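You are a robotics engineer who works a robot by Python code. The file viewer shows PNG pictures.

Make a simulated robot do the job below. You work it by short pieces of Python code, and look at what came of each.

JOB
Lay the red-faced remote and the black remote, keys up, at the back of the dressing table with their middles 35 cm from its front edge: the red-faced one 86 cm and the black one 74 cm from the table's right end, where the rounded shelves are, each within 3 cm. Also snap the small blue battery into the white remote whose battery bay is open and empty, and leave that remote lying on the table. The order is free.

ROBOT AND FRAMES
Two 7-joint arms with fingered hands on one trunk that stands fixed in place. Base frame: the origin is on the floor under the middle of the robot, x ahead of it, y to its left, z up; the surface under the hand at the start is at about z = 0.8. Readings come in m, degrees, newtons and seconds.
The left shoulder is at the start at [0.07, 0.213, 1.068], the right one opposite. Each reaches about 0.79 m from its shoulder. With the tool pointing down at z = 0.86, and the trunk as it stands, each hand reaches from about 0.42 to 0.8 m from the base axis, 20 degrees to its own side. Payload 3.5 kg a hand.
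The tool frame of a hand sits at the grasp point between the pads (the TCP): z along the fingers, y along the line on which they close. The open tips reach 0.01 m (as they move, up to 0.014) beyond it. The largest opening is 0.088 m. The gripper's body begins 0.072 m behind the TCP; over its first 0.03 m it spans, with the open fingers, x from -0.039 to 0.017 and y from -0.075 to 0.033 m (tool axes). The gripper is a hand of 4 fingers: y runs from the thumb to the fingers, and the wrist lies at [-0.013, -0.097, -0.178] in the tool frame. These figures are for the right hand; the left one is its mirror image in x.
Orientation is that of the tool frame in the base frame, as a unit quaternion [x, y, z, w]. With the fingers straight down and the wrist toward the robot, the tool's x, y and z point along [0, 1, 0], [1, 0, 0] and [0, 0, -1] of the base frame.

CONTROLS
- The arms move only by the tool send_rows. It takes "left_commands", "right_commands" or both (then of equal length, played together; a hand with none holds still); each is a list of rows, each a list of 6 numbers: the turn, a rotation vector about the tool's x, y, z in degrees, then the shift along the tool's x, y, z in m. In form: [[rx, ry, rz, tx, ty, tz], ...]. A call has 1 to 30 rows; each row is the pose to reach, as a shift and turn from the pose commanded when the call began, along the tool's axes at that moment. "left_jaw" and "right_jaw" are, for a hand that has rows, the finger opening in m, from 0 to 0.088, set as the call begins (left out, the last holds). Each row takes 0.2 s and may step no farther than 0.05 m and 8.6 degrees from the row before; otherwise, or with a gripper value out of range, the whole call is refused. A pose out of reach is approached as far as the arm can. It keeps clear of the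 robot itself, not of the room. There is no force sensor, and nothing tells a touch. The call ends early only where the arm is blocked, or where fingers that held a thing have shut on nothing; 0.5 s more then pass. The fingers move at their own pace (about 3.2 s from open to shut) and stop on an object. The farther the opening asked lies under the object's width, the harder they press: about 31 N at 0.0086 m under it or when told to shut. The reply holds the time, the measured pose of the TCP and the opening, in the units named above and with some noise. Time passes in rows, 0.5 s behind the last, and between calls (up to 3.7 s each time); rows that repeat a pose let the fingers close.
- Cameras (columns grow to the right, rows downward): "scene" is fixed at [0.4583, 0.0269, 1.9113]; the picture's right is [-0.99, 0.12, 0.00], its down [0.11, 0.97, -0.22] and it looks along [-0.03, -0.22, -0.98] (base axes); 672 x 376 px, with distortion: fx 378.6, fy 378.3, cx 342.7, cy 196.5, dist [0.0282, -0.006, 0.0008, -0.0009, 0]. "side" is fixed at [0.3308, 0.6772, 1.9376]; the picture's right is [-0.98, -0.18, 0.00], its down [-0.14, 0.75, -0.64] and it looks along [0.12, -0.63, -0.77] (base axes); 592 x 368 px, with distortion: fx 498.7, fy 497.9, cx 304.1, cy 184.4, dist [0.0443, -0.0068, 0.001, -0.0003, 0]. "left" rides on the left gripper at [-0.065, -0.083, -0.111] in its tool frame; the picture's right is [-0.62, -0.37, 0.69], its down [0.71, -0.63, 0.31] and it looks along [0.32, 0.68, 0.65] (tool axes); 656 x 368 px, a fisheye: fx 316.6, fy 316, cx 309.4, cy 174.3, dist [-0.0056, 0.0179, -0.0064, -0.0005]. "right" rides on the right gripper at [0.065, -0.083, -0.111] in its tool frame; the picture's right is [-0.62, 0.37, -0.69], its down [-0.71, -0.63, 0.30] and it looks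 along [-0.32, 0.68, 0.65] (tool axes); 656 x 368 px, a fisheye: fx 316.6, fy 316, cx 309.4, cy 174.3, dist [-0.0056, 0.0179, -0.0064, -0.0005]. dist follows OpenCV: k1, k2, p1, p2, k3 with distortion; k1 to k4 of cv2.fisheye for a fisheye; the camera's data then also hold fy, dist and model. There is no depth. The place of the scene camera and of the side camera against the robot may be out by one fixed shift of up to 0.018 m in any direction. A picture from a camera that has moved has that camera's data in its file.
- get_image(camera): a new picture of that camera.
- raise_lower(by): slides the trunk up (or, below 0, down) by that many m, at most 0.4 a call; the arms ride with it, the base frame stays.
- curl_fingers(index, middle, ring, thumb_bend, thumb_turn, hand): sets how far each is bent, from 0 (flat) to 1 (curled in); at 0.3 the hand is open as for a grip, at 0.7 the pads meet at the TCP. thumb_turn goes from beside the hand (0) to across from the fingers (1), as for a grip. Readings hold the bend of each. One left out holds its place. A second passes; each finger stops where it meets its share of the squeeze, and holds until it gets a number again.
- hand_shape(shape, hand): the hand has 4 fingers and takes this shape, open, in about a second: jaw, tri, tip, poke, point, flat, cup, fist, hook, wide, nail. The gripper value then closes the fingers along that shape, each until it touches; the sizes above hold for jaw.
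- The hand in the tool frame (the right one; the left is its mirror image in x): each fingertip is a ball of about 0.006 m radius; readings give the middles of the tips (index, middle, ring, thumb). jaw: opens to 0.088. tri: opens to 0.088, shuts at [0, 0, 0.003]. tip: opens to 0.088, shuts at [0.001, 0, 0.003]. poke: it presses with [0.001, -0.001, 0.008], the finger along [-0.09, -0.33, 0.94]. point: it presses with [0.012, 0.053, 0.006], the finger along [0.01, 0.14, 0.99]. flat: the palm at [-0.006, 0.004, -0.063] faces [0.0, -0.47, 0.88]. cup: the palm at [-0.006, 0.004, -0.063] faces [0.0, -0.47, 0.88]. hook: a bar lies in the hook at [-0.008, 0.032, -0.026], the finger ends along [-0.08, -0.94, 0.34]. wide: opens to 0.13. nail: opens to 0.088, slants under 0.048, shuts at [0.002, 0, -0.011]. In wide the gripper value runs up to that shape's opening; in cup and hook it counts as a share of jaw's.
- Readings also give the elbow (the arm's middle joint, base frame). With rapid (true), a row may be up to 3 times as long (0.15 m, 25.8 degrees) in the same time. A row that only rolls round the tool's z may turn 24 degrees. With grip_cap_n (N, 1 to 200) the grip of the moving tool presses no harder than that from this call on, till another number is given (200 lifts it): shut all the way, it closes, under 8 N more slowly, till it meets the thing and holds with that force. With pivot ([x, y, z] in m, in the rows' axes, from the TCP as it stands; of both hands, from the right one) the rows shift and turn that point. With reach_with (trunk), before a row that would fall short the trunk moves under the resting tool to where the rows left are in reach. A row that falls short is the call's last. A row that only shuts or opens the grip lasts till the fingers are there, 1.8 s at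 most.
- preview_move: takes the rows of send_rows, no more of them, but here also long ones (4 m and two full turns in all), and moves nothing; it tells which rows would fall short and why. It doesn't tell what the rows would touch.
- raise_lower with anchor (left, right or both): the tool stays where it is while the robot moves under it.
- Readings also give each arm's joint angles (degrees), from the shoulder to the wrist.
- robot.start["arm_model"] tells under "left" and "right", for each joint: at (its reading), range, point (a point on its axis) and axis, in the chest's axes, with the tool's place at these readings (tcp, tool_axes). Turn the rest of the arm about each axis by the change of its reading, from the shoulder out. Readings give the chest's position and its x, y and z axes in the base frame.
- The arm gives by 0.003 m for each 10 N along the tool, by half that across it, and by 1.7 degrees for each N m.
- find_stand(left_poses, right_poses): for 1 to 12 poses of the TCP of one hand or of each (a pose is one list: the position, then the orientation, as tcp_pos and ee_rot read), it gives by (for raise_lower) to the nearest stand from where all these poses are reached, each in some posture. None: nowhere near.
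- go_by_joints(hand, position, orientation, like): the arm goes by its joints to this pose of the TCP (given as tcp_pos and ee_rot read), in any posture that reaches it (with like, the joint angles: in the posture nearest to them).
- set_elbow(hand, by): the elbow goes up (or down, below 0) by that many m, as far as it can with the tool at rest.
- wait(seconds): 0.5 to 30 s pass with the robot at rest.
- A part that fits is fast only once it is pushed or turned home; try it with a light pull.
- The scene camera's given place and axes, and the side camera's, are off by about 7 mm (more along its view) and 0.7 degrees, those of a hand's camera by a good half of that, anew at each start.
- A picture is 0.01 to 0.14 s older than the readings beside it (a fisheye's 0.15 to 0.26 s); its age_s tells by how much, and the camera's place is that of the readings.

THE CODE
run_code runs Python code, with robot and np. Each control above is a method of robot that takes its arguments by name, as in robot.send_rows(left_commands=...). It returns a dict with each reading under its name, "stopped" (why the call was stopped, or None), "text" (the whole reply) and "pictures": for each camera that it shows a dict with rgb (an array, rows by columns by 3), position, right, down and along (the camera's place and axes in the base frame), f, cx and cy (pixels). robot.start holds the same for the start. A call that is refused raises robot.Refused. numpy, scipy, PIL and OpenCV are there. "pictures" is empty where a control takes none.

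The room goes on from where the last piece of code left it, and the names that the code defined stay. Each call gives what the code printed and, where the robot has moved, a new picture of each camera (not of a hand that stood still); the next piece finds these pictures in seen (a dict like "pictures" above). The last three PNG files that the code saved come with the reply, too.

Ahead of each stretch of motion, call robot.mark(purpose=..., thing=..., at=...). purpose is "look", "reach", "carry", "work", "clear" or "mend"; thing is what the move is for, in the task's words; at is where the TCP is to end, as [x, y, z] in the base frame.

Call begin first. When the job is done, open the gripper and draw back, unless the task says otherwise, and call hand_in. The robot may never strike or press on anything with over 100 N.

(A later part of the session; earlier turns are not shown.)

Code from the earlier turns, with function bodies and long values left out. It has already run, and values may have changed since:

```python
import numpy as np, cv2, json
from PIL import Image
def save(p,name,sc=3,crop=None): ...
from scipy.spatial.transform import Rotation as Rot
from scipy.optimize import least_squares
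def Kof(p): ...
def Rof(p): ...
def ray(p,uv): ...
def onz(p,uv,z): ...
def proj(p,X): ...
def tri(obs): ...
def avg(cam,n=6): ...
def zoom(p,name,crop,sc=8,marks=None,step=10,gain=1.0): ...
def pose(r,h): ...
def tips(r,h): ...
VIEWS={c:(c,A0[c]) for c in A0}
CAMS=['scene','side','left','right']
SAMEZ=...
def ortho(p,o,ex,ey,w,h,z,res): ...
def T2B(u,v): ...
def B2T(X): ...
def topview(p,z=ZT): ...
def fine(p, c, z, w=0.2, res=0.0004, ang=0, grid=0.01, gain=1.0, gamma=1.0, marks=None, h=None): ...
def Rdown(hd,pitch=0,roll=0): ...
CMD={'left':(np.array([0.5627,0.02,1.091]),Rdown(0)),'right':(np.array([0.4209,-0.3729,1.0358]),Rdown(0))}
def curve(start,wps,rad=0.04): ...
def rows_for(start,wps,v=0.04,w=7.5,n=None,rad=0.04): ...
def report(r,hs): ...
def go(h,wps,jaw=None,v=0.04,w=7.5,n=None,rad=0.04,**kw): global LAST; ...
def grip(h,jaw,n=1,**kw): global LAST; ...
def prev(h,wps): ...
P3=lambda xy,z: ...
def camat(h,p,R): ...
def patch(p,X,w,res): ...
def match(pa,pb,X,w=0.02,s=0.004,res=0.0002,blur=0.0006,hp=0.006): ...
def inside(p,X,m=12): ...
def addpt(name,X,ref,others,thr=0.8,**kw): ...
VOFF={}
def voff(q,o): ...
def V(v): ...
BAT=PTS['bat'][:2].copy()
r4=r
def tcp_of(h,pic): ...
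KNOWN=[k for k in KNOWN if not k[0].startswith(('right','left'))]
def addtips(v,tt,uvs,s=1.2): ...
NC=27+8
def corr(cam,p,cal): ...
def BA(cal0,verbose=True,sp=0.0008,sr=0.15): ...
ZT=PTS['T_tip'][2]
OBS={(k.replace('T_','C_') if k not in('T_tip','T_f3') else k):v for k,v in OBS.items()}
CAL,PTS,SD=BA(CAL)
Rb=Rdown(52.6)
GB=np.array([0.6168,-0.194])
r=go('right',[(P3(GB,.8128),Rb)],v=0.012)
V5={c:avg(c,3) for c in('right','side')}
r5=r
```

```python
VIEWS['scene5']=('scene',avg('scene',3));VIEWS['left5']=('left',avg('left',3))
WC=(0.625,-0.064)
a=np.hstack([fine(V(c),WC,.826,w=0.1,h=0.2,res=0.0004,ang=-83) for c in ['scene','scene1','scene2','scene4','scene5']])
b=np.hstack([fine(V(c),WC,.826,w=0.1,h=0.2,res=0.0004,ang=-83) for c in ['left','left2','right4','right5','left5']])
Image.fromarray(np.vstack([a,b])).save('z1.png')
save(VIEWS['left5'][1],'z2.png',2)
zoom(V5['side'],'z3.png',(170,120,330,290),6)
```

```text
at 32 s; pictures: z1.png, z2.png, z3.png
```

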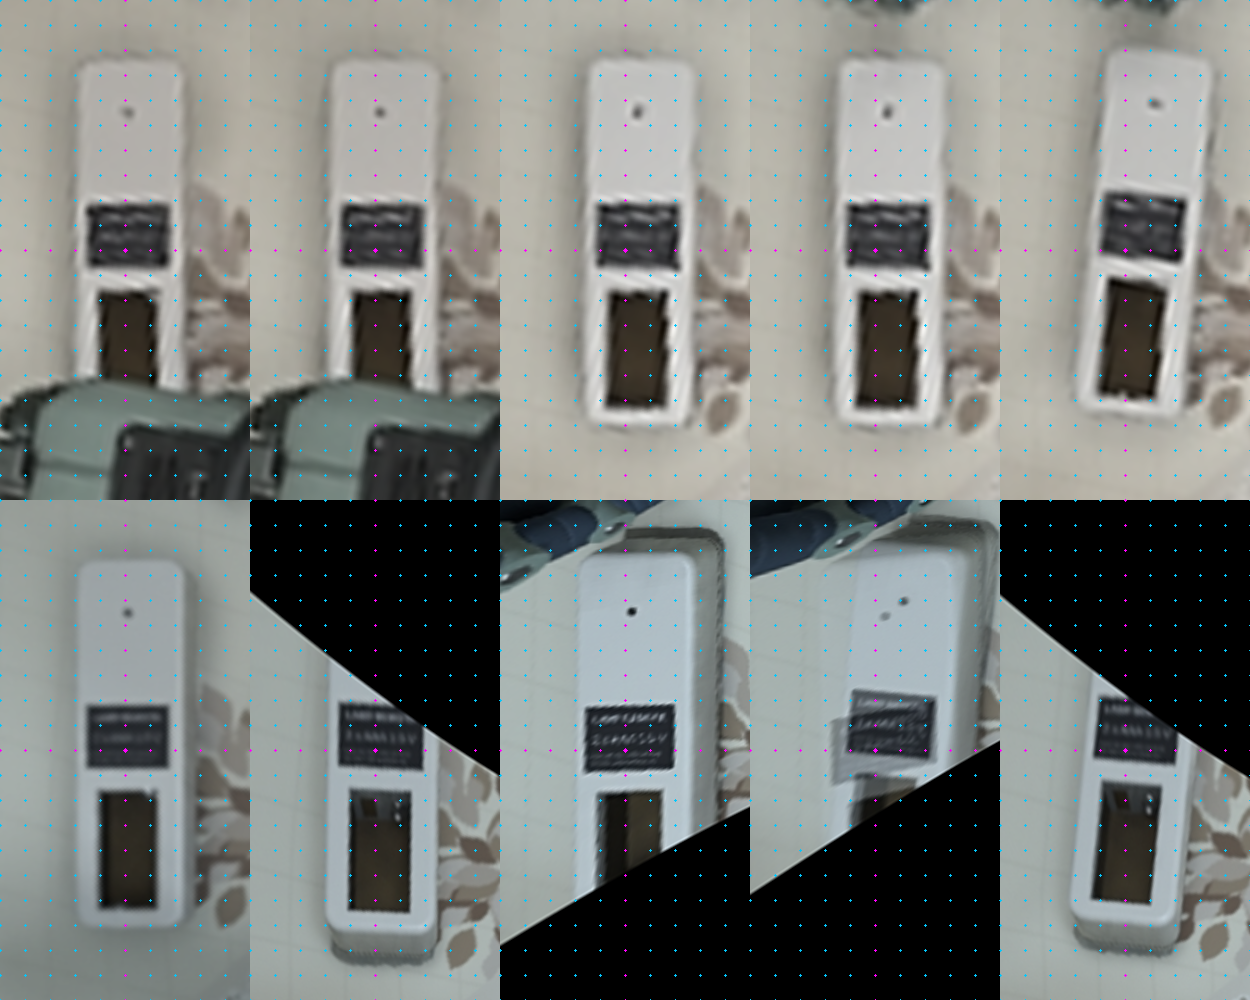

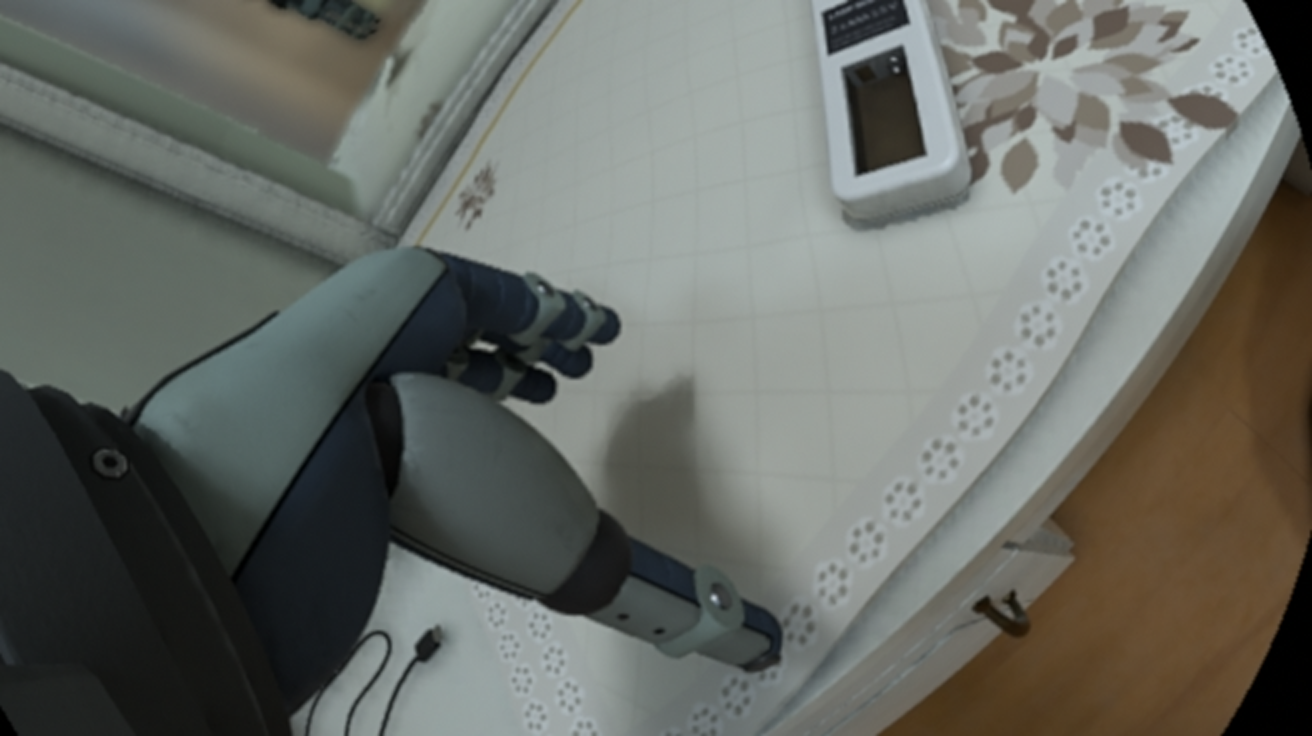

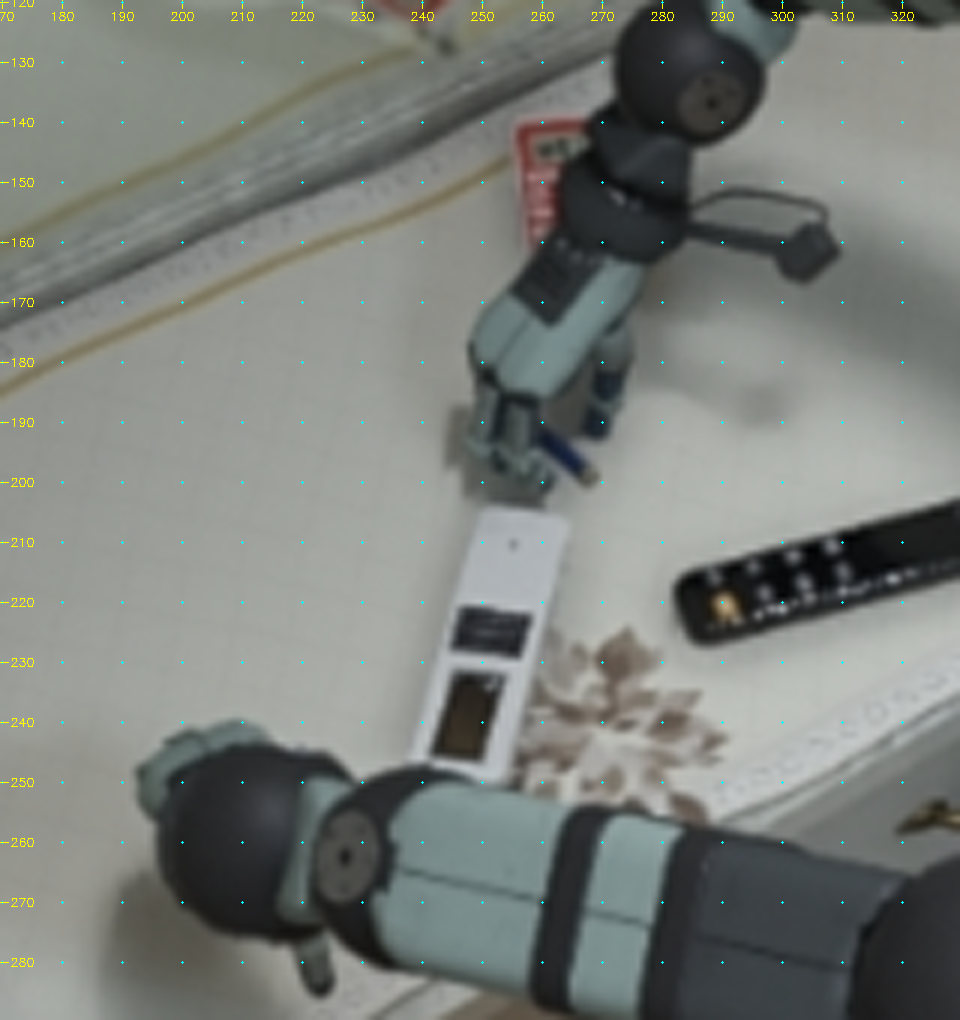

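```python
W=['hole','lab1','lab2','lab3','lab4','bay1','bay2','bay3','bay4'];g=[]
for n in W:
    o={v:OBS[n].pop(v) for v in('left2','right4') if v in OBS[n]}
    if len(o)==2: OBS[n+'_2']=o;g.append(n+'_2')
SAMEZ[0]=W+g
OBS={k.replace('C_','T_'):v for k,v in OBS.items()}
OBS['bn']['right5']=(272.6,215);OBS['bf']['right5']=(315.6,257.5)
for n in('mute',): addpt(n,PTS[n],'right4',['right5'],w=0.014,s=0.006,blur=0.001)
addpt('T_tip',PTS['T_tip'],'right',['right4','right5'],w=0.02,s=0.006,blur=0.001)
CAL,PTS,SD=BA(CAL)
for n in ['T_tip','bat','bn','bf','r1','ok','hole','bay1','bay2','bay3','bay4','bay1_2','bay2_2']: print(n,PTS[n],SD[n])
ZT=PTS['T_tip'][2]
def true_tcp(v):
    h=VIEWS[v][0];p,R=tcp_of(h,VIEWS[v][1]);o=VOFF.get(v,np.zeros(6));c=corr(h,VIEWS[v][1],CAL)['position'];Q=Rot.from_rotvec(o[:3]).as_matrix()
    return c+o[3:]+Q@(p-c),Q@R
p,R=true_tcp('right5');print(p,(PTS['bn']-p)@R,(PTS['bf']-p)@R)
```

```text
mute [('right5', 1.0, [0.9, 0.6])]
T_tip [('right4', 0.8, [0.9, 0.6]), ('right5', 0.81, [1.3, 0.2])]
scene rms 0.15 [] 
side rms 0.14 [] 
left rms 0.17 [] (array([0.04, 0.06, 0.01]), array([-0.1, -0.1, -0.3]))
right rms 0.14 [] (array([ 0.01, -0.06, -0.01]), array([-0.3, -0.1,  0.1]))
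right4 rms 0.18 [] (array([-0.04,  0.14, -0.06]), array([ 0.2,  0.9, -0.3]))
right5 rms 0.17 [] (array([-0.02, -0.07,  0.17]), array([-0.6, -0.4,  0.6]))
right1 rms 0.04 [] (array([ 0.  ,  0.01, -0.03]), array([-0.6, -0.1,  0. ]))
left2 rms 0.18 [] (array([-0.08,  0.02,  0.02]), array([ 0.2, -0.2,  0.4]))
scene2 rms 0.09 [] 
side2 rms 0.13 [] 
right3 rms 0.1 [] (array([-0.02, -0.02, -0.04]), array([ 0.7,  0.1, -0.6]))
known right1 [ 1.5533 -0.0777]
scene [ 0.3543 -0.3563 -0.0288] [ 0.001  -0.0023  0.0011]
side [0.3119 0.0404 0.2674] [-0.0024  0.0026  0.0013]
left [-0.1884  0.0638 -0.2538] [-0.0028 -0.001   0.    ]
right [-0.0603 -0.1227 -0.0306] [-0.0019 -0.0021  0.0083]
[ 0.0018 -0.0003 -0.0047  0.      0.0033 -0.0024  0.0005 -0.0043 -0.0073  0.0012 -0.0011] cost 40.526520209818
T_tip [ 0.5646 -0.1013  0.8037] [0.0008 0.0006 0.001 ]
bat [ 0.6159 -0.1911  0.8104] [0.001  0.0006 0.0013]
bn [ 0.6027 -0.1822  0.8108] [0.0009 0.0006 0.0011]
bf [ 0.6278 -0.2009  0.8108] [0.001  0.0006 0.0011]
r1 [ 0.4518 -0.2858  0.8231] [0.0009 0.0007 0.0012]
ok [ 0.4784 -0.1502  0.8235] [0.0009 0.0007 0.0011]
hole [ 0.6322 -0.1182  0.8259] [0.001  0.0006 0.001 ]
bay1 [ 0.6353 -0.046   0.826 ] [0.001  0.0007 0.001 ]
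bay2 [ 0.612  -0.049   0.8261] [0.001  0.0007 0.001 ]
bay3 [ 0.6059 -0.0013  0.8261] [0.001  0.0008 0.001 ]
bay4 [0.6295 0.0018 0.826 ] [0.001  0.0008 0.001 ]
bay1_2 [ 0.6324 -0.0468  0.8264] [0.0009 0.0007 0.001 ]
bay2_2 [ 0.6077 -0.0494  0.8254] [0.0009 0.0007 0.001 ]
[ 0.616  -0.1929  0.8143] [0.0171 0.0004 0.0035] [-0.0142  0.0007  0.0036]
at 32 s; pictures: none, as the robot has not moved
```

```python
r=grip('right',0.0,grip_cap_n=6)
V6={c:avg(c,1) for c in('right','left')};r6=r
for c in V6: VIEWS[c+'6']=(c,V6[c])
zoom(V6['right'],'z2.png',(230,175,360,310),8,gain=1.3)
```

```text
t 33.4 stopped: None
right [ 0.6148 -0.1939  0.8151] err mm [-2.   0.1  2.3] rot err [ 0.07 -0.15 -0.1 ] open 0.0018 tri [0.68, 0.69, 0.98, 0.68, 1.0]
 tips [[0.008, 0.0056, 0.0032], [-0.0075, 0.0068, 0.0041], [-0.0212, -0.0062, -0.0501], [-0.0001, -0.0117, 0.0028]] 
 joints [112.0, -0.2, -28.2, 65.7, -58.2, -10.6, -27.1] elbow [0.3516, -0.2267, 1.1546] chest [0.0057, -0.0004, 1.0684]
at 33 s; pictures: scene, right, side, z2.png
```

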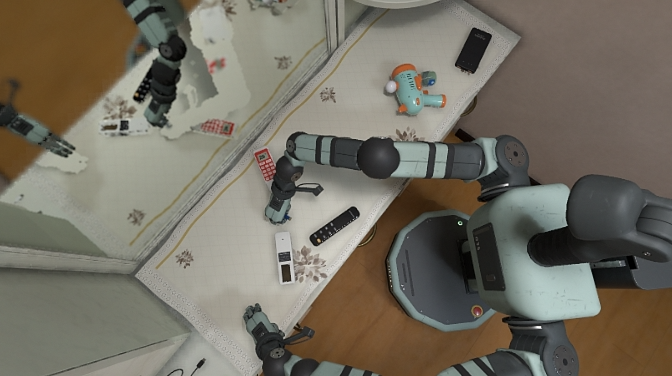

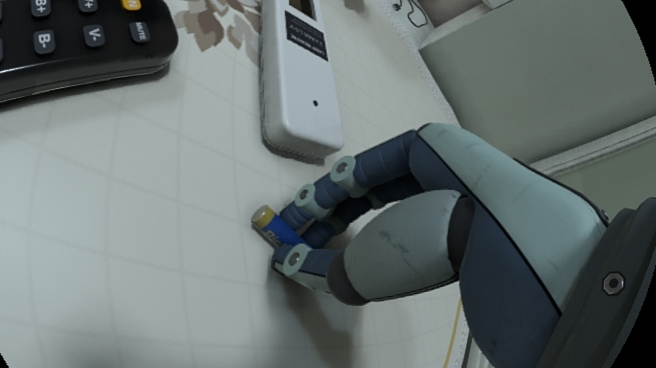

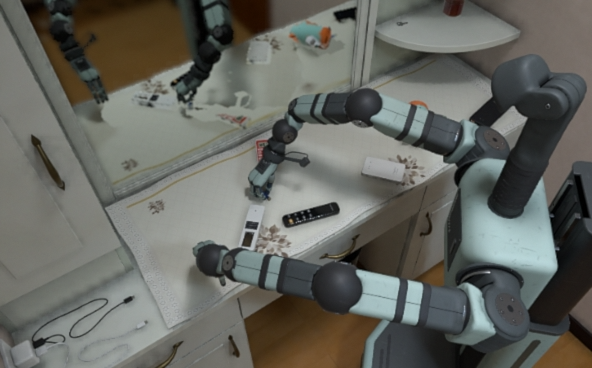

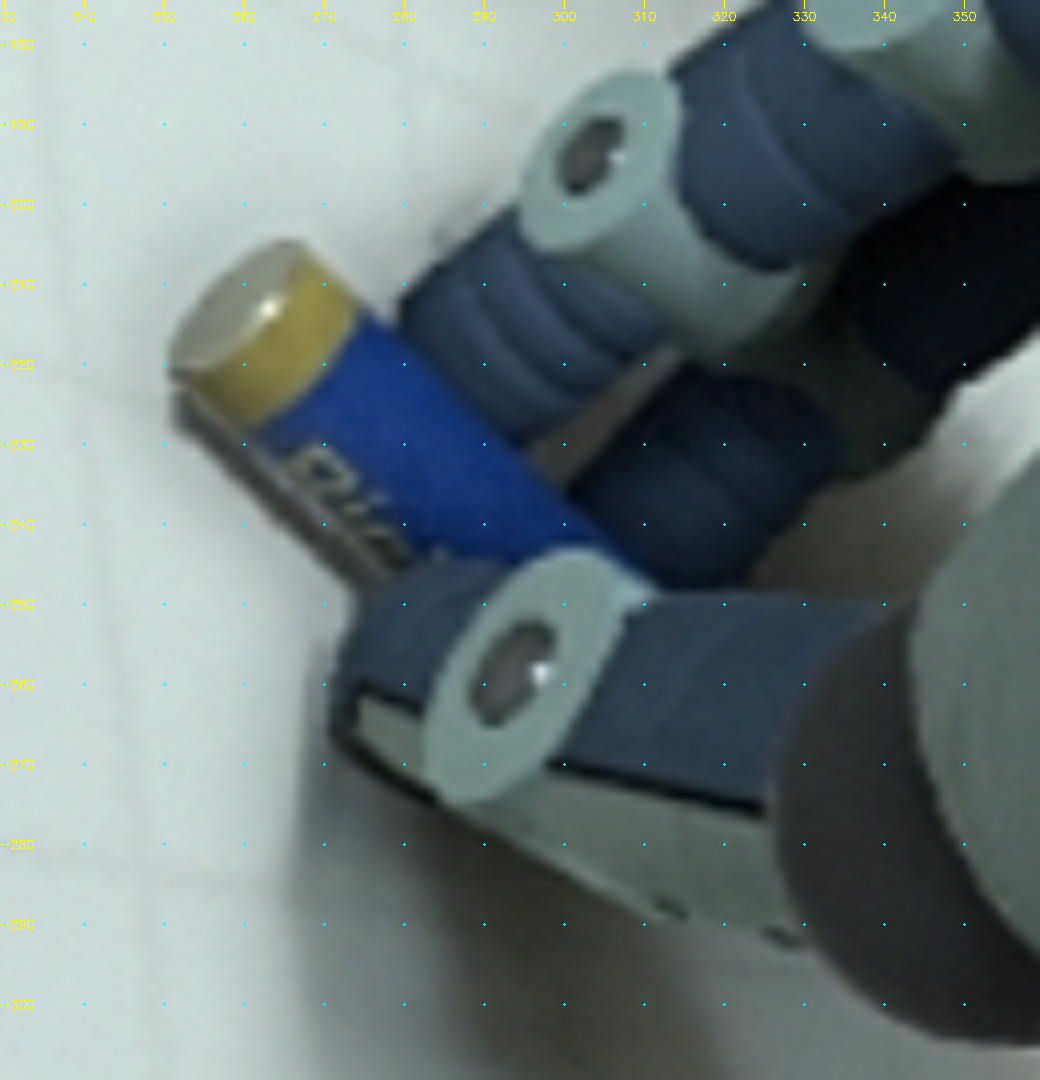

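```python
ZW=0.826
def findbay(p,c,ang,z=ZW,thr=0.6,show=False):
    res=0.0001;w=0.05;h=0.066
    im=fine(p,c,z,w=w,h=h,res=res,ang=ang,grid=1).astype(np.float32).mean(2)
    im=cv2.medianBlur(im,5)
    hi=np.percentile(im,80);lo=np.percentile(im,10);m=(im<lo+thr*(hi-lo)).astype(np.uint8)
    m=cv2.morphologyEx(m,cv2.MORPH_CLOSE,np.ones((9,9),np.uint8))
    n,lab=cv2.connectedComponents(m);k=lab[m.shape[0]//2+10,m.shape[1]//2+10]
    cs=max(cv2.findContours((lab==k).astype(np.uint8),cv2.RETR_EXTERNAL,cv2.CHAIN_APPROX_NONE)[0],key=len)[:,0,:]*res-[w/2,h/2]
    def f(x):
        cc,ss=np.cos(x[2]),np.sin(x[2]);d=(cs-x[:2])@np.array([[cc,-ss],[ss,cc]])
        return np.maximum(np.abs(d[:,0])-x[3]/2,np.abs(d[:,1])-x[4]/2)*1e3
    x=least_squares(f,[*cs.mean(0),0,.024,.048],loss='cauchy',f_scale=.2,x_scale=.001).x
    a=np.radians(ang);up=np.array([np.cos(a),np.sin(a)]);rt=np.array([np.sin(a),-np.cos(a)])
    return np.array(c[:2])+x[0]*rt-x[1]*up,ang-np.degrees(x[2]),x[3:]
VIEWS['scene6']=('scene',seen['scene']);VIEWS['side6']=('side',seen['side'])
print('start',findbay(V('left'),(0.621,-0.023),-83))
for v in['left2','scene2','left5','scene5','left6','scene6']: print(v,findbay(V(v),(0.621,-0.027),-88))
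```

```text
start (array([ 0.6207, -0.0233]), np.float64(-83.31728272608107), array([0.0242, 0.0484]))
left2 (array([ 0.6174, -0.0236]), np.float64(-83.66672263023726), array([0.0248, 0.0484]))
scene2 (array([ 0.6171, -0.024 ]), np.float64(-83.71995230251167), array([0.025 , 0.0482]))
left5 (array([ 0.62  , -0.0271]), np.float64(-88.55032483514506), array([0.0241, 0.0478]))
scene5 (array([ 0.6196, -0.0281]), np.float64(-88.58242619201611), array([0.0245, 0.0483]))
left6 (array([ 0.6201, -0.0273]), np.float64(-88.54299637296018), array([0.0242, 0.048 ]))
scene6 (array([ 0.6196, -0.0282]), np.float64(-88.82110330374454), array([0.0245, 0.0481]))
at 33 s; pictures: none, as the robot has not moved
```

```python
BAYC=np.array([0.6199,-0.0275]);BAYA=-88.6
Rw=Rdown(BAYA+90);PW=BAYC+(0.0058+0.003)*Rw[:2,1]
robot.mark(purpose='carry',thing='small blue battery',at=P3(PW,.835).tolist())
st=CMD['right'];wps=[(P3(GB,.858),Rb),(P3(PW,.858),Rw),(P3(PW,.841),Rw)]
mid=(st[0]+[0,0,.016],Rb)
rows=[[0,0,0,0,0,-.008],[0,0,0,0,0,-.016]]+[q[:5]+[q[5]-.016] for q in rows_for(mid,wps,v=0.025,rad=0.022)]
r=robot.send_rows(right_commands=rows);CMD['right']=(wps[-1][0],Rw);LAST=r;report(r,['right'])
if r['stopped']:print(r['text'])
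```

```text
t 37.8 stopped: None
right [ 0.6274 -0.0271  0.8417] err mm [-1.3  0.2  0.7] rot err [ 0.   -0.16 -0.06] open 0.0018 tri [0.68, 0.69, 1.0, 0.69, 1.0]
 tips [[0.0072, 0.0063, 0.0035], [-0.0075, 0.0068, 0.0041], [-0.0206, -0.0042, -0.0538], [-0.0001, -0.0117, 0.0028]] 
 joints [121.6, -8.0, 29.9, 77.4, 29.8, -5.3, 0.4] elbow [0.3291, -0.1529, 1.1975] chest [0.0043, 0.0008, 1.0666]
at 38 s; pictures: scene, right, side
```

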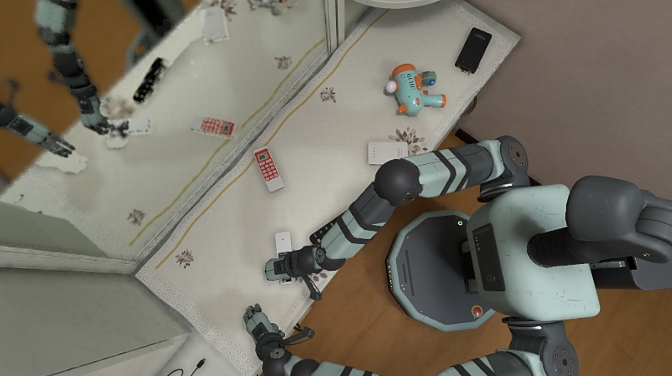

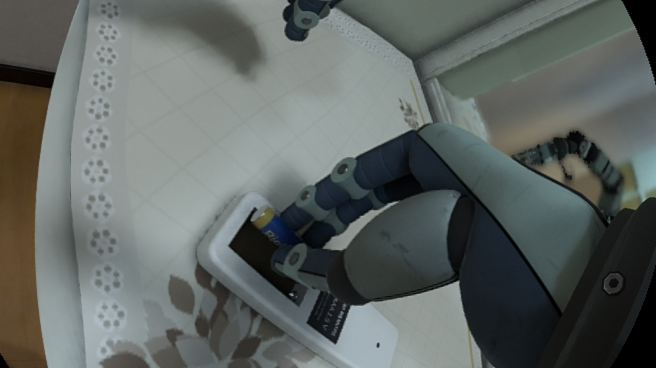

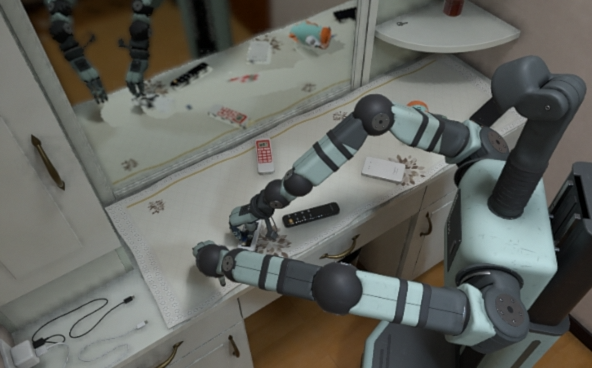

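```python
r7=r
for c in('right','left'): VIEWS[c+'7']=(c,avg(c,2))
for c in('scene','side'): VIEWS[c+'7']=(c,seen[c])
def baycorners(c,ang,z=ZW,w=.024,l=.048):
    a=np.radians(ang);u=np.array([np.cos(a),np.sin(a)]);n=np.array([-u[1],u[0]])
    return np.array([P3(c+u*l/2*i+n*w/2*j,z) for i,j in[(1,1),(1,-1),(-1,-1),(-1,1)]])
p,R=true_tcp('right7');bp=[p+R@np.array([x,-.003,.0035]) for x in(.022,.0171,-.0142,-.0217)]
zoom(VIEWS['right7'][1],'z1.png',(210,185,390,360),6,gain=1.3,marks=proj(V('right7'),np.r_[baycorners(BAYC,BAYA),bp]))
zoom(VIEWS['left7'][1],'z2.png',(390,0,490,110),10,gain=1.3,marks=proj(V('left7'),np.r_[baycorners(BAYC,BAYA),bp]))
```

```text
at 38 s; pictures: z1.png, z2.png
```

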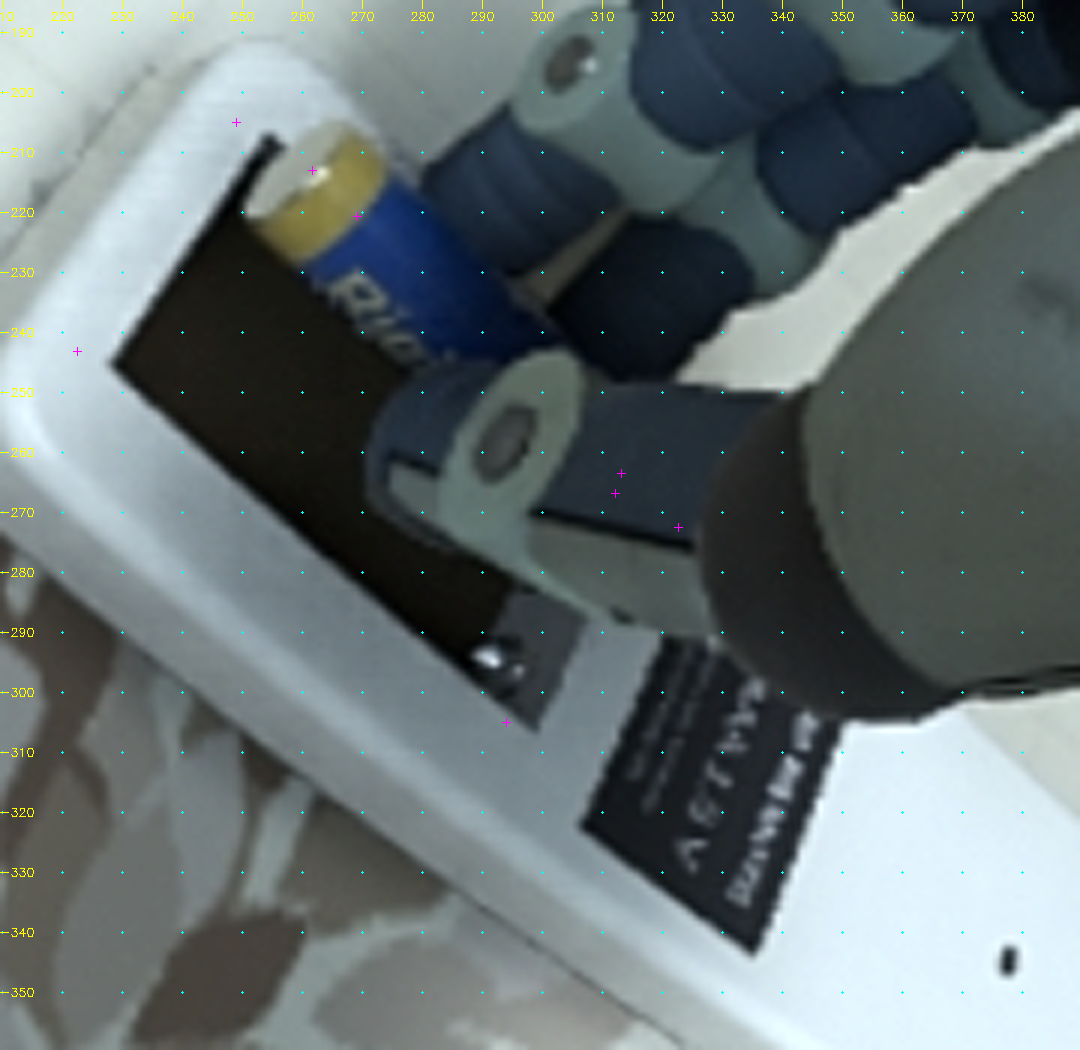

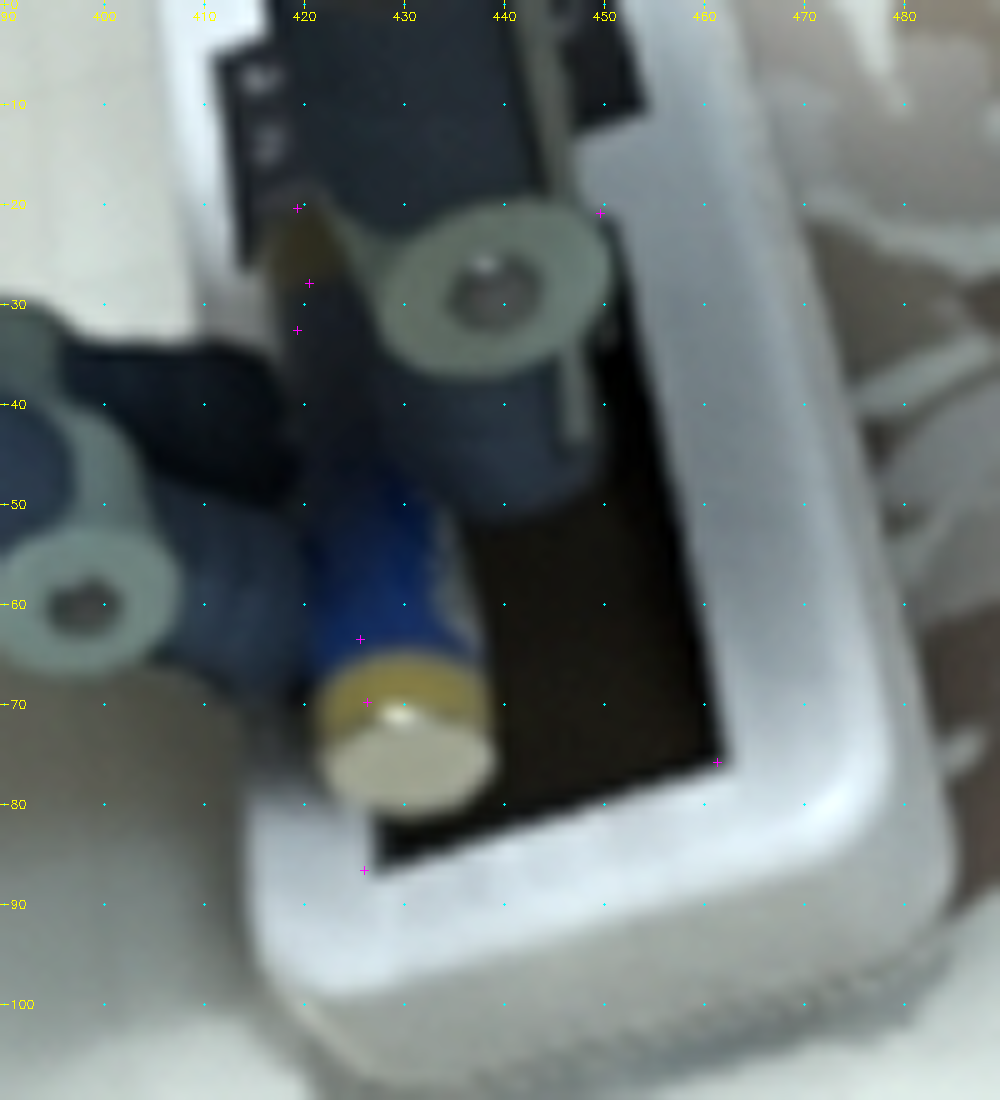

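```python
new={'bay4_7':((427.2,87.3),(254.3,206.6)),'bay3_7':((463,76.1),(227.7,245.3)),'bay2_7':((451.3,20.6),(299.3,306.8)),'lab3_7':((454.6,10.8),(306,322.5)),'bend_7':((430.3,75.5),(258.4,212.6))}
for n,(a,b) in new.items(): OBS[n]=dict(left7=a,right7=b)
SAMEZ[0]+=['bay4_7','bay3_7','bay2_7','lab3_7']
for n in('T_l2','T_f1','T_f0'): addpt(n,PTS[n],'left2',['left7','right7'],w=0.022,s=0.007,res=0.0003,blur=0.001)
addpt('T_fl2',PTS['T_fl2'],'left2',['left7','right7'],w=0.06,s=0.015,res=0.0005,blur=0.002,thr=.7)
for i,uv in enumerate([(451,250),(397,312),(518,163)]):
    addpt('T_lace%d'%i,onz(V('left2'),uv,ZT),'left2',['left7','right7'],w=0.022,s=0.006,res=0.0003,blur=0.0008)
CAL,PTS,SD=BA(CAL,sp=0.0012,sr=0.2)
for n in new: print(n,PTS[n])
p,R=true_tcp('right7');print('tcp',p,'end in tool',(PTS['bend_7']-p)@R)
u=PTS['bay2_7']-PTS['bay3_7'];print(np.linalg.norm(u),np.degrees(np.arctan2(u[1],u[0])));u/=np.linalg.norm(u);nn=np.array([-u[1],u[0],0])
for k in('bay4_7','bend_7'):
    d=PTS[k]-PTS['bay3_7'];print(k,'along',d@u,'across',d@nn,'up',d[2])
```

```text
T_l2 [('left7', 0.97, [-1.4, -3.2]), ('right7', 0.94, [0.7, -5.8])]
T_f1 [('left7', 0.99, [-1.0, -2.5])]
T_f0 [('left7', 0.99, [-1.0, -1.6])]
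T_fl2 [('left7', 0.99, [-4.3, 0.9]), ('right7', 0.47, [4.4, -3.6])]
T_lace0 [('left7', 0.99, [-2.1, -3.3]), ('right7', 0.98, [0.6, -4.2])]
T_lace1 [('left7', 0.91, [-0.0, 1.0])]
T_lace2 [('left7', 0.91, [-1.1, -3.8]), ('right7', 0.92, [1.2, -5.2])]
scene rms 0.16 [] 
side rms 0.13 [] 
left rms 0.17 [] (array([-0.  ,  0.16,  0.04]), array([-0.1, -0.6, -0.7]))
right rms 0.13 [] (array([ 0.02, -0.09, -0.  ]), array([-0.3, -0.1,  0.2]))
right4 rms 0.16 [] (array([-0.1 ,  0.19, -0.11]), array([0.5, 1. , 0. ]))
right5 rms 0.14 [] (array([-0.  , -0.09,  0.19]), array([-0.5, -0.5,  0.9]))
right1 rms 0.04 [] (array([-0.03, -0.05, -0.  ]), array([-0.5, -0.6,  0.3]))
left2 rms 0.62 [('T_lace0', array([ 1.2, -0.6])), ('T_lace1', array([-0.8,  2.3]))] (array([0.1 , 0.06, 0.06]), array([-0.2, -2.6,  1.6]))
scene2 rms 0.09 [] 
left7 rms 0.66 [('T_lace0', array([-0.7,  1.5])), ('T_lace1', array([ 0.7, -2. ])), ('T_lace2', array([0.1, 1.3]))] (array([-0.3 , -0.1 , -0.09]), array([ 0.7,  1.2, -0.5]))
right7 rms 0.15 [] (array([0.06, 0.06, 0.02]), array([-0.2,  2.7, -1.2]))
side2 rms 0.13 [] 
right3 rms 0.08 [] (array([-0.03, -0.01, -0.04]), array([ 0.6, -0. , -0.7]))
known right1 [1.6469 0.1272]
scene [ 0.3644 -0.2546  0.0421] [ 0.0011 -0.0028  0.0014]
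side [0.4033 0.1563 0.3046] [-0.0031  0.0032  0.0025]
left [-0.2269  0.0736 -0.1874] [-0.0025 -0.0005 -0.0006]
right [-0.0521 -0.1103  0.0089] [-0.002  -0.0026  0.0065]
[ 0.0031 -0.0006 -0.0065  0.001   0.0051 -0.002   0.0033 -0.003  -0.0035  0.0017 -0.0035] cost 87.93287475320693
bay4_7 [ 0.6305 -0.0017  0.8272]
bay3_7 [ 0.6063 -0.0022  0.8272]
bay2_7 [ 0.6073 -0.0503  0.8274]
lab3_7 [ 0.6031 -0.0585  0.8274]
bend_7 [ 0.6237 -0.0019  0.8364]
tcp [ 0.6285 -0.0254  0.8399] end in tool [ 0.0236 -0.0042  0.0035]
0.04807680221049589 -88.83049516262446
bay4_7 along -8.790145872860361e-06 across 0.024203339101472387 up -6.719668933286016e-05
bend_7 along 9.091348778123331e-05 across 0.017417737817221807 up 0.009167330455213674
at 38 s; pictures: none, as the robot has not moved
```

```python
for n in('T_lace1',): OBS.pop(n)
CAL,PTS,SD=BA(CAL,sp=0.0014,sr=0.2)
u=PTS['bay2_7']-PTS['bay3_7'];BAYA=np.degrees(np.arctan2(u[1],u[0]));print(np.linalg.norm(u),BAYA);u/=np.linalg.norm(u);nn=np.array([-u[1],u[0],0])
for k in('bay4_7','bend_7'):
    d=PTS[k]-PTS['bay3_7'];print(k,PTS[k],'along',d@u,'across',d@nn,'up',d[2])
def drawbat(p,crop,sc,e,d,gain=1.5,gamma=.7):
    q=dict(p);q['rgb']=np.clip(255*(p['rgb']/255.*gain)**gamma,0,255).astype(np.uint8)
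    im=zoom(q,None,crop,sc);a=np.cross(d,[0,0,1]);a/=np.linalg.norm(a);b=np.cross(d,a)
    for s in(0,.005,.036,.0435):
        t=np.linspace(0,2*np.pi,30);uv=proj(p,e+s*d+.00525*(np.outer(np.cos(t),a)+np.outer(np.sin(t),b)))
        for x in (uv-crop[:2]+.5)*sc-.5: cv2.circle(im,tuple(int(round(k)) for k in x),1,(255,0,255),-1)
    return im
p,R=true_tcp('right7');print(p,R[:,0])
Image.fromarray(np.hstack([drawbat(V('right7'),(240,190,330,290),8,PTS['bend_7'],u),drawbat(V('left7'),(395,0,475,100),8,PTS['bend_7'],u)])).save('z1.png')
```

```text
scene rms 0.16 [] 
side rms 0.13 [] 
left rms 0.17 [] (array([0.03, 0.18, 0.05]), array([-0.3, -0.6, -0.9]))
right rms 0.13 [] (array([ 0.02, -0.11, -0.  ]), array([-0.3, -0.1,  0.4]))
right4 rms 0.16 [] (array([-0.13,  0.22, -0.09]), array([ 0.5,  1.1, -0.1]))
right5 rms 0.14 [] (array([-0.01, -0.08,  0.19]), array([-0.6, -0.6,  0.8]))
right1 rms 0.04 [] (array([-0.02, -0.07,  0.  ]), array([-0.6, -0.7,  0.4]))
left2 rms 0.32 [] (array([-0.1 ,  0.05,  0.07]), array([-0.2, -2.4,  0.2]))
scene2 rms 0.1 [] 
left7 rms 0.34 [] (array([-0.06, -0.06, -0.1 ]), array([0.9, 1.3, 0.9]))
right7 rms 0.2 [] (array([ 0.01,  0.05, -0.  ]), array([-0.3,  2.8, -1. ]))
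side2 rms 0.13 [] 
right3 rms 0.08 [] (array([-0.02, -0.01, -0.03]), array([ 0.7, -0. , -0.8]))
known right1 [1.6379 0.1095]
scene [ 0.3783 -0.2583  0.0405] [ 0.0011 -0.0028  0.0014]
side [0.4169 0.1573 0.297 ] [-0.0031  0.0033  0.0024]
left [-0.2249  0.1045 -0.2194] [-0.0026 -0.0003 -0.001 ]
right [-0.0582 -0.0966 -0.0235] [-0.0018 -0.0027  0.0065]
[ 0.0031 -0.0004 -0.0066  0.0009  0.0051 -0.0008  0.0038 -0.0028 -0.0023  0.0028 -0.0042] cost 58.11391698862457
0.04834970491682432 -88.84060241577225
bay4_7 [ 0.631  -0.002   0.8268] along 2.722535918500769e-06 across 0.02437432005815109 up -0.0001044881766155692
bend_7 [ 0.6241 -0.0022  0.8361] along 0.00010346812140394806 across 0.017538722407590846 up 0.009198049203065661
[ 0.6284 -0.0254  0.8402] [-0.0251  0.9997 -0.0007]
at 38 s; pictures: z1.png
```

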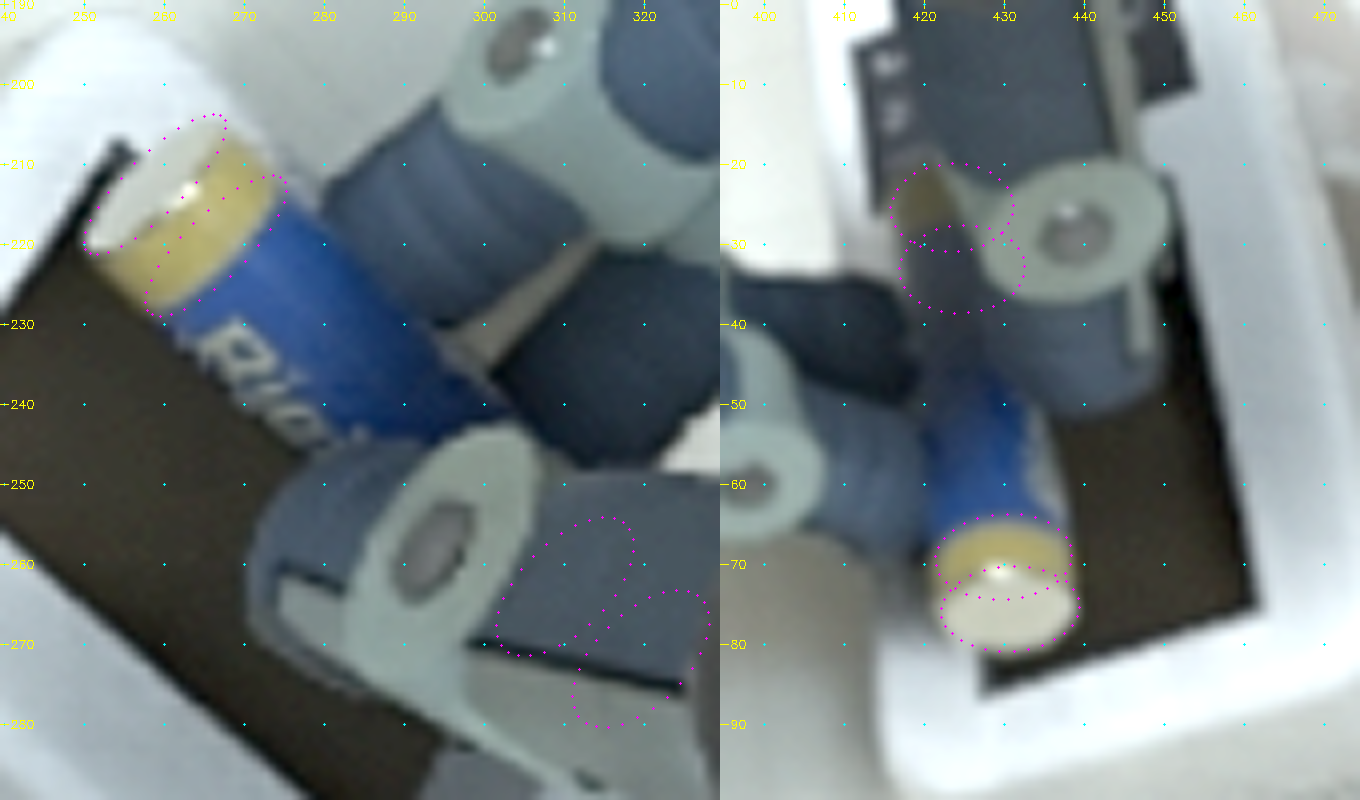

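```python
tgt=CMD['right'][0]+0.0021*u+0.0002*nn+[0,0,-.003]
robot.mark(purpose='carry',thing='small blue battery',at=tgt.tolist())
r=go('right',[(tgt,Rdown(0.8))],n=2);r8=r
for c in('right','left'): VIEWS[c+'8']=(c,avg(c,1))
e=PTS['bend_7']+0.0021*u+0.0002*nn+[0,0,-.003]
VOFF['right8']=VOFF['right7'];VOFF['left8']=VOFF['left7']
zoom(VIEWS['right8'][1],'z1.png',(210,185,390,360),6,gain=1.3,marks=proj(V('right8'),np.array([PTS[k] for k in('bay2_7','bay3_7','bay4_7')]+[e])))
zoom(VIEWS['left8'][1],'z2.png',(390,0,490,110),10,gain=1.3,marks=proj(V('left8'),np.array([PTS[k] for k in('bay2_7','bay3_7','bay4_7')]+[e])))
```

```text
2 rows
t 38.3 stopped: None
right [ 0.6276 -0.0265  0.8398] err mm [-1.3  2.9  1.8] rot err [ 0.08 -0.24 -0.17] open 0.0018 tri [0.68, 0.69, 1.0, 0.69, 1.0]
 tips [[0.0072, 0.0063, 0.0035], [-0.0075, 0.0068, 0.0041], [-0.0206, -0.0042, -0.0538], [-0.0001, -0.0117, 0.0028]] 
 joints [121.3, -8.1, 29.8, 77.2, 30.1, -5.2, 0.8] elbow [0.3331, -0.1559, 1.1979] chest [0.0044, 0.0008, 1.0666]
at 38 s; pictures: scene, side, z1.png, z2.png
```

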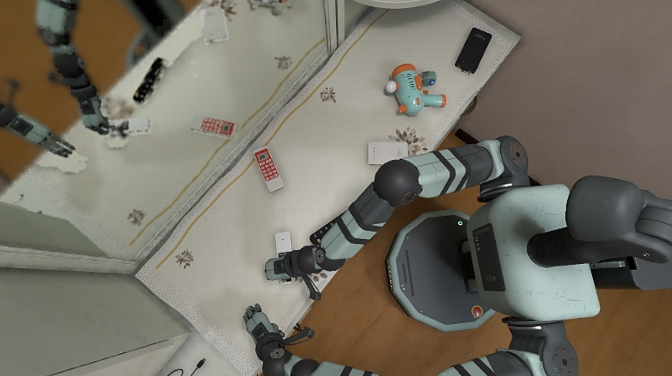

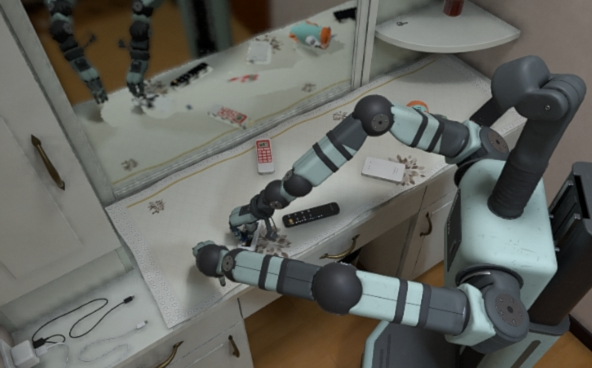

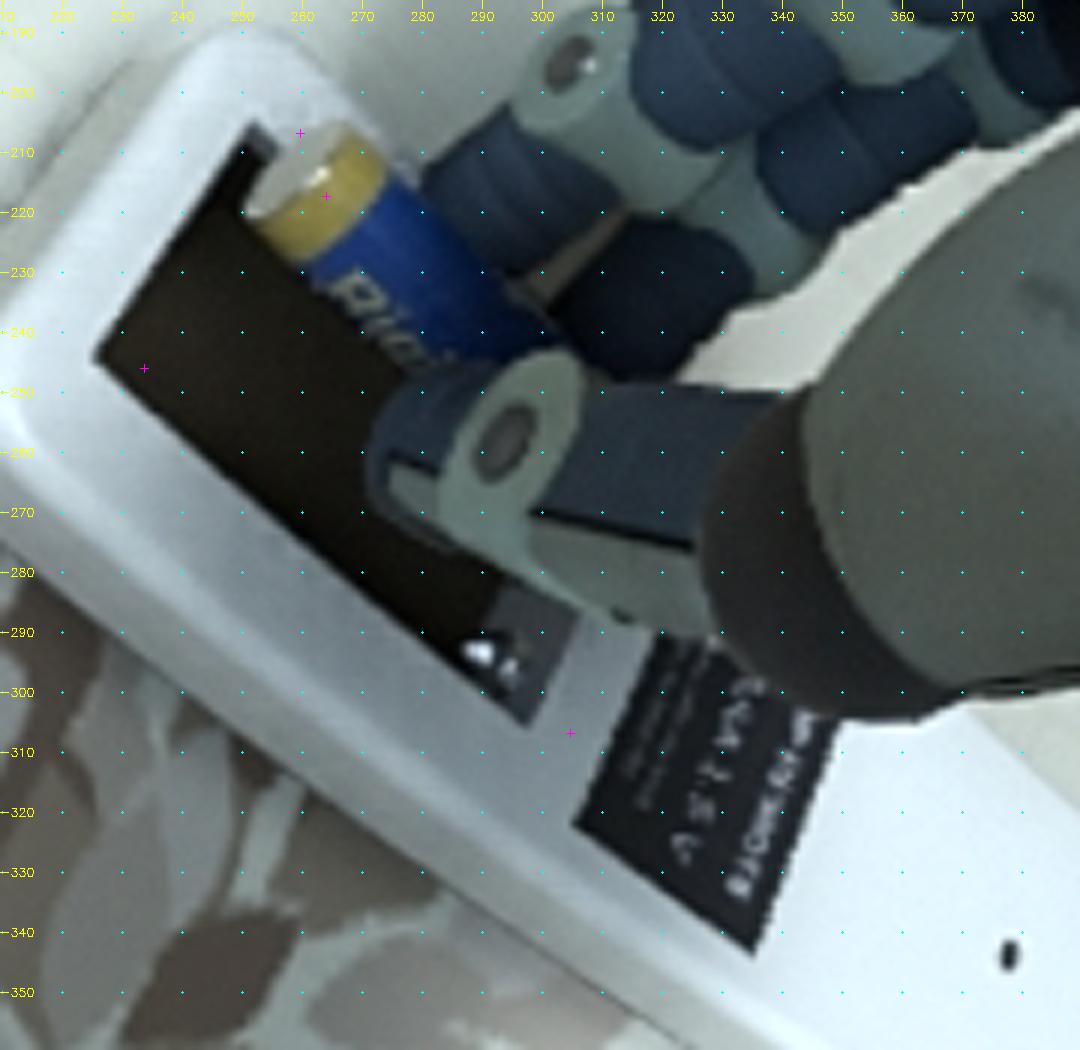

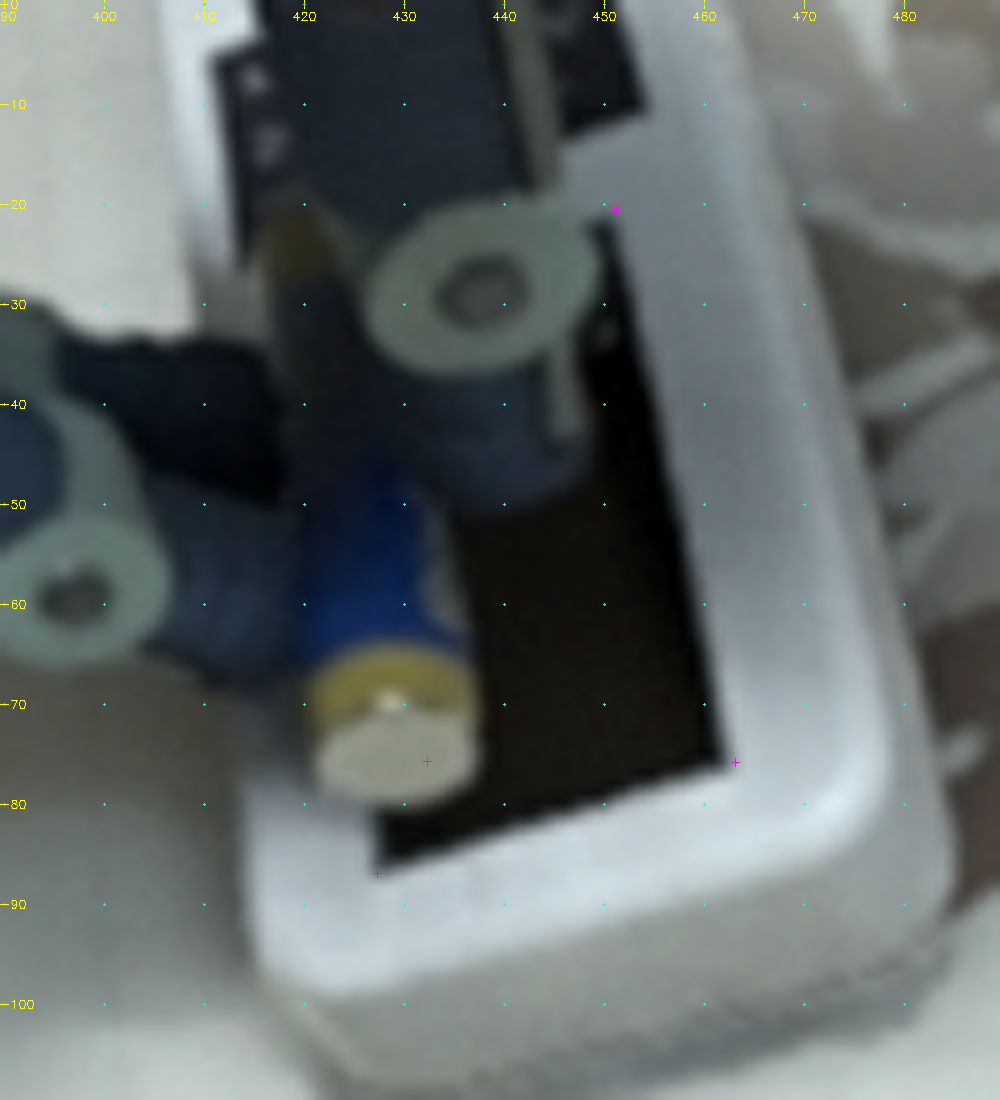

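```python
for c in('right','left'): VIEWS[c+'8']=(c,avg(c,3))
print(tcp_of('right',VIEWS['right7'][1])[0],tcp_of('right',VIEWS['right8'][1])[0])
VOFF['right8']=np.zeros(6)
zoom(VIEWS['right8'][1],'z1.png',(210,185,390,360),6,gain=1.3,marks=proj(V('right8'),np.array([PTS[k] for k in('bay2_7','bay3_7','bay4_7')]+[e])))
zoom(VIEWS['left8'][1],'z2.png',(390,0,490,110),10,gain=1.3,marks=proj(V('left8'),np.array([PTS[k] for k in('bay2_7','bay3_7','bay4_7')]+[e])))
```

```text
[ 0.6288 -0.0282  0.8413] [ 0.6276 -0.0264  0.8398]
at 38 s; pictures: z1.png, z2.png
```

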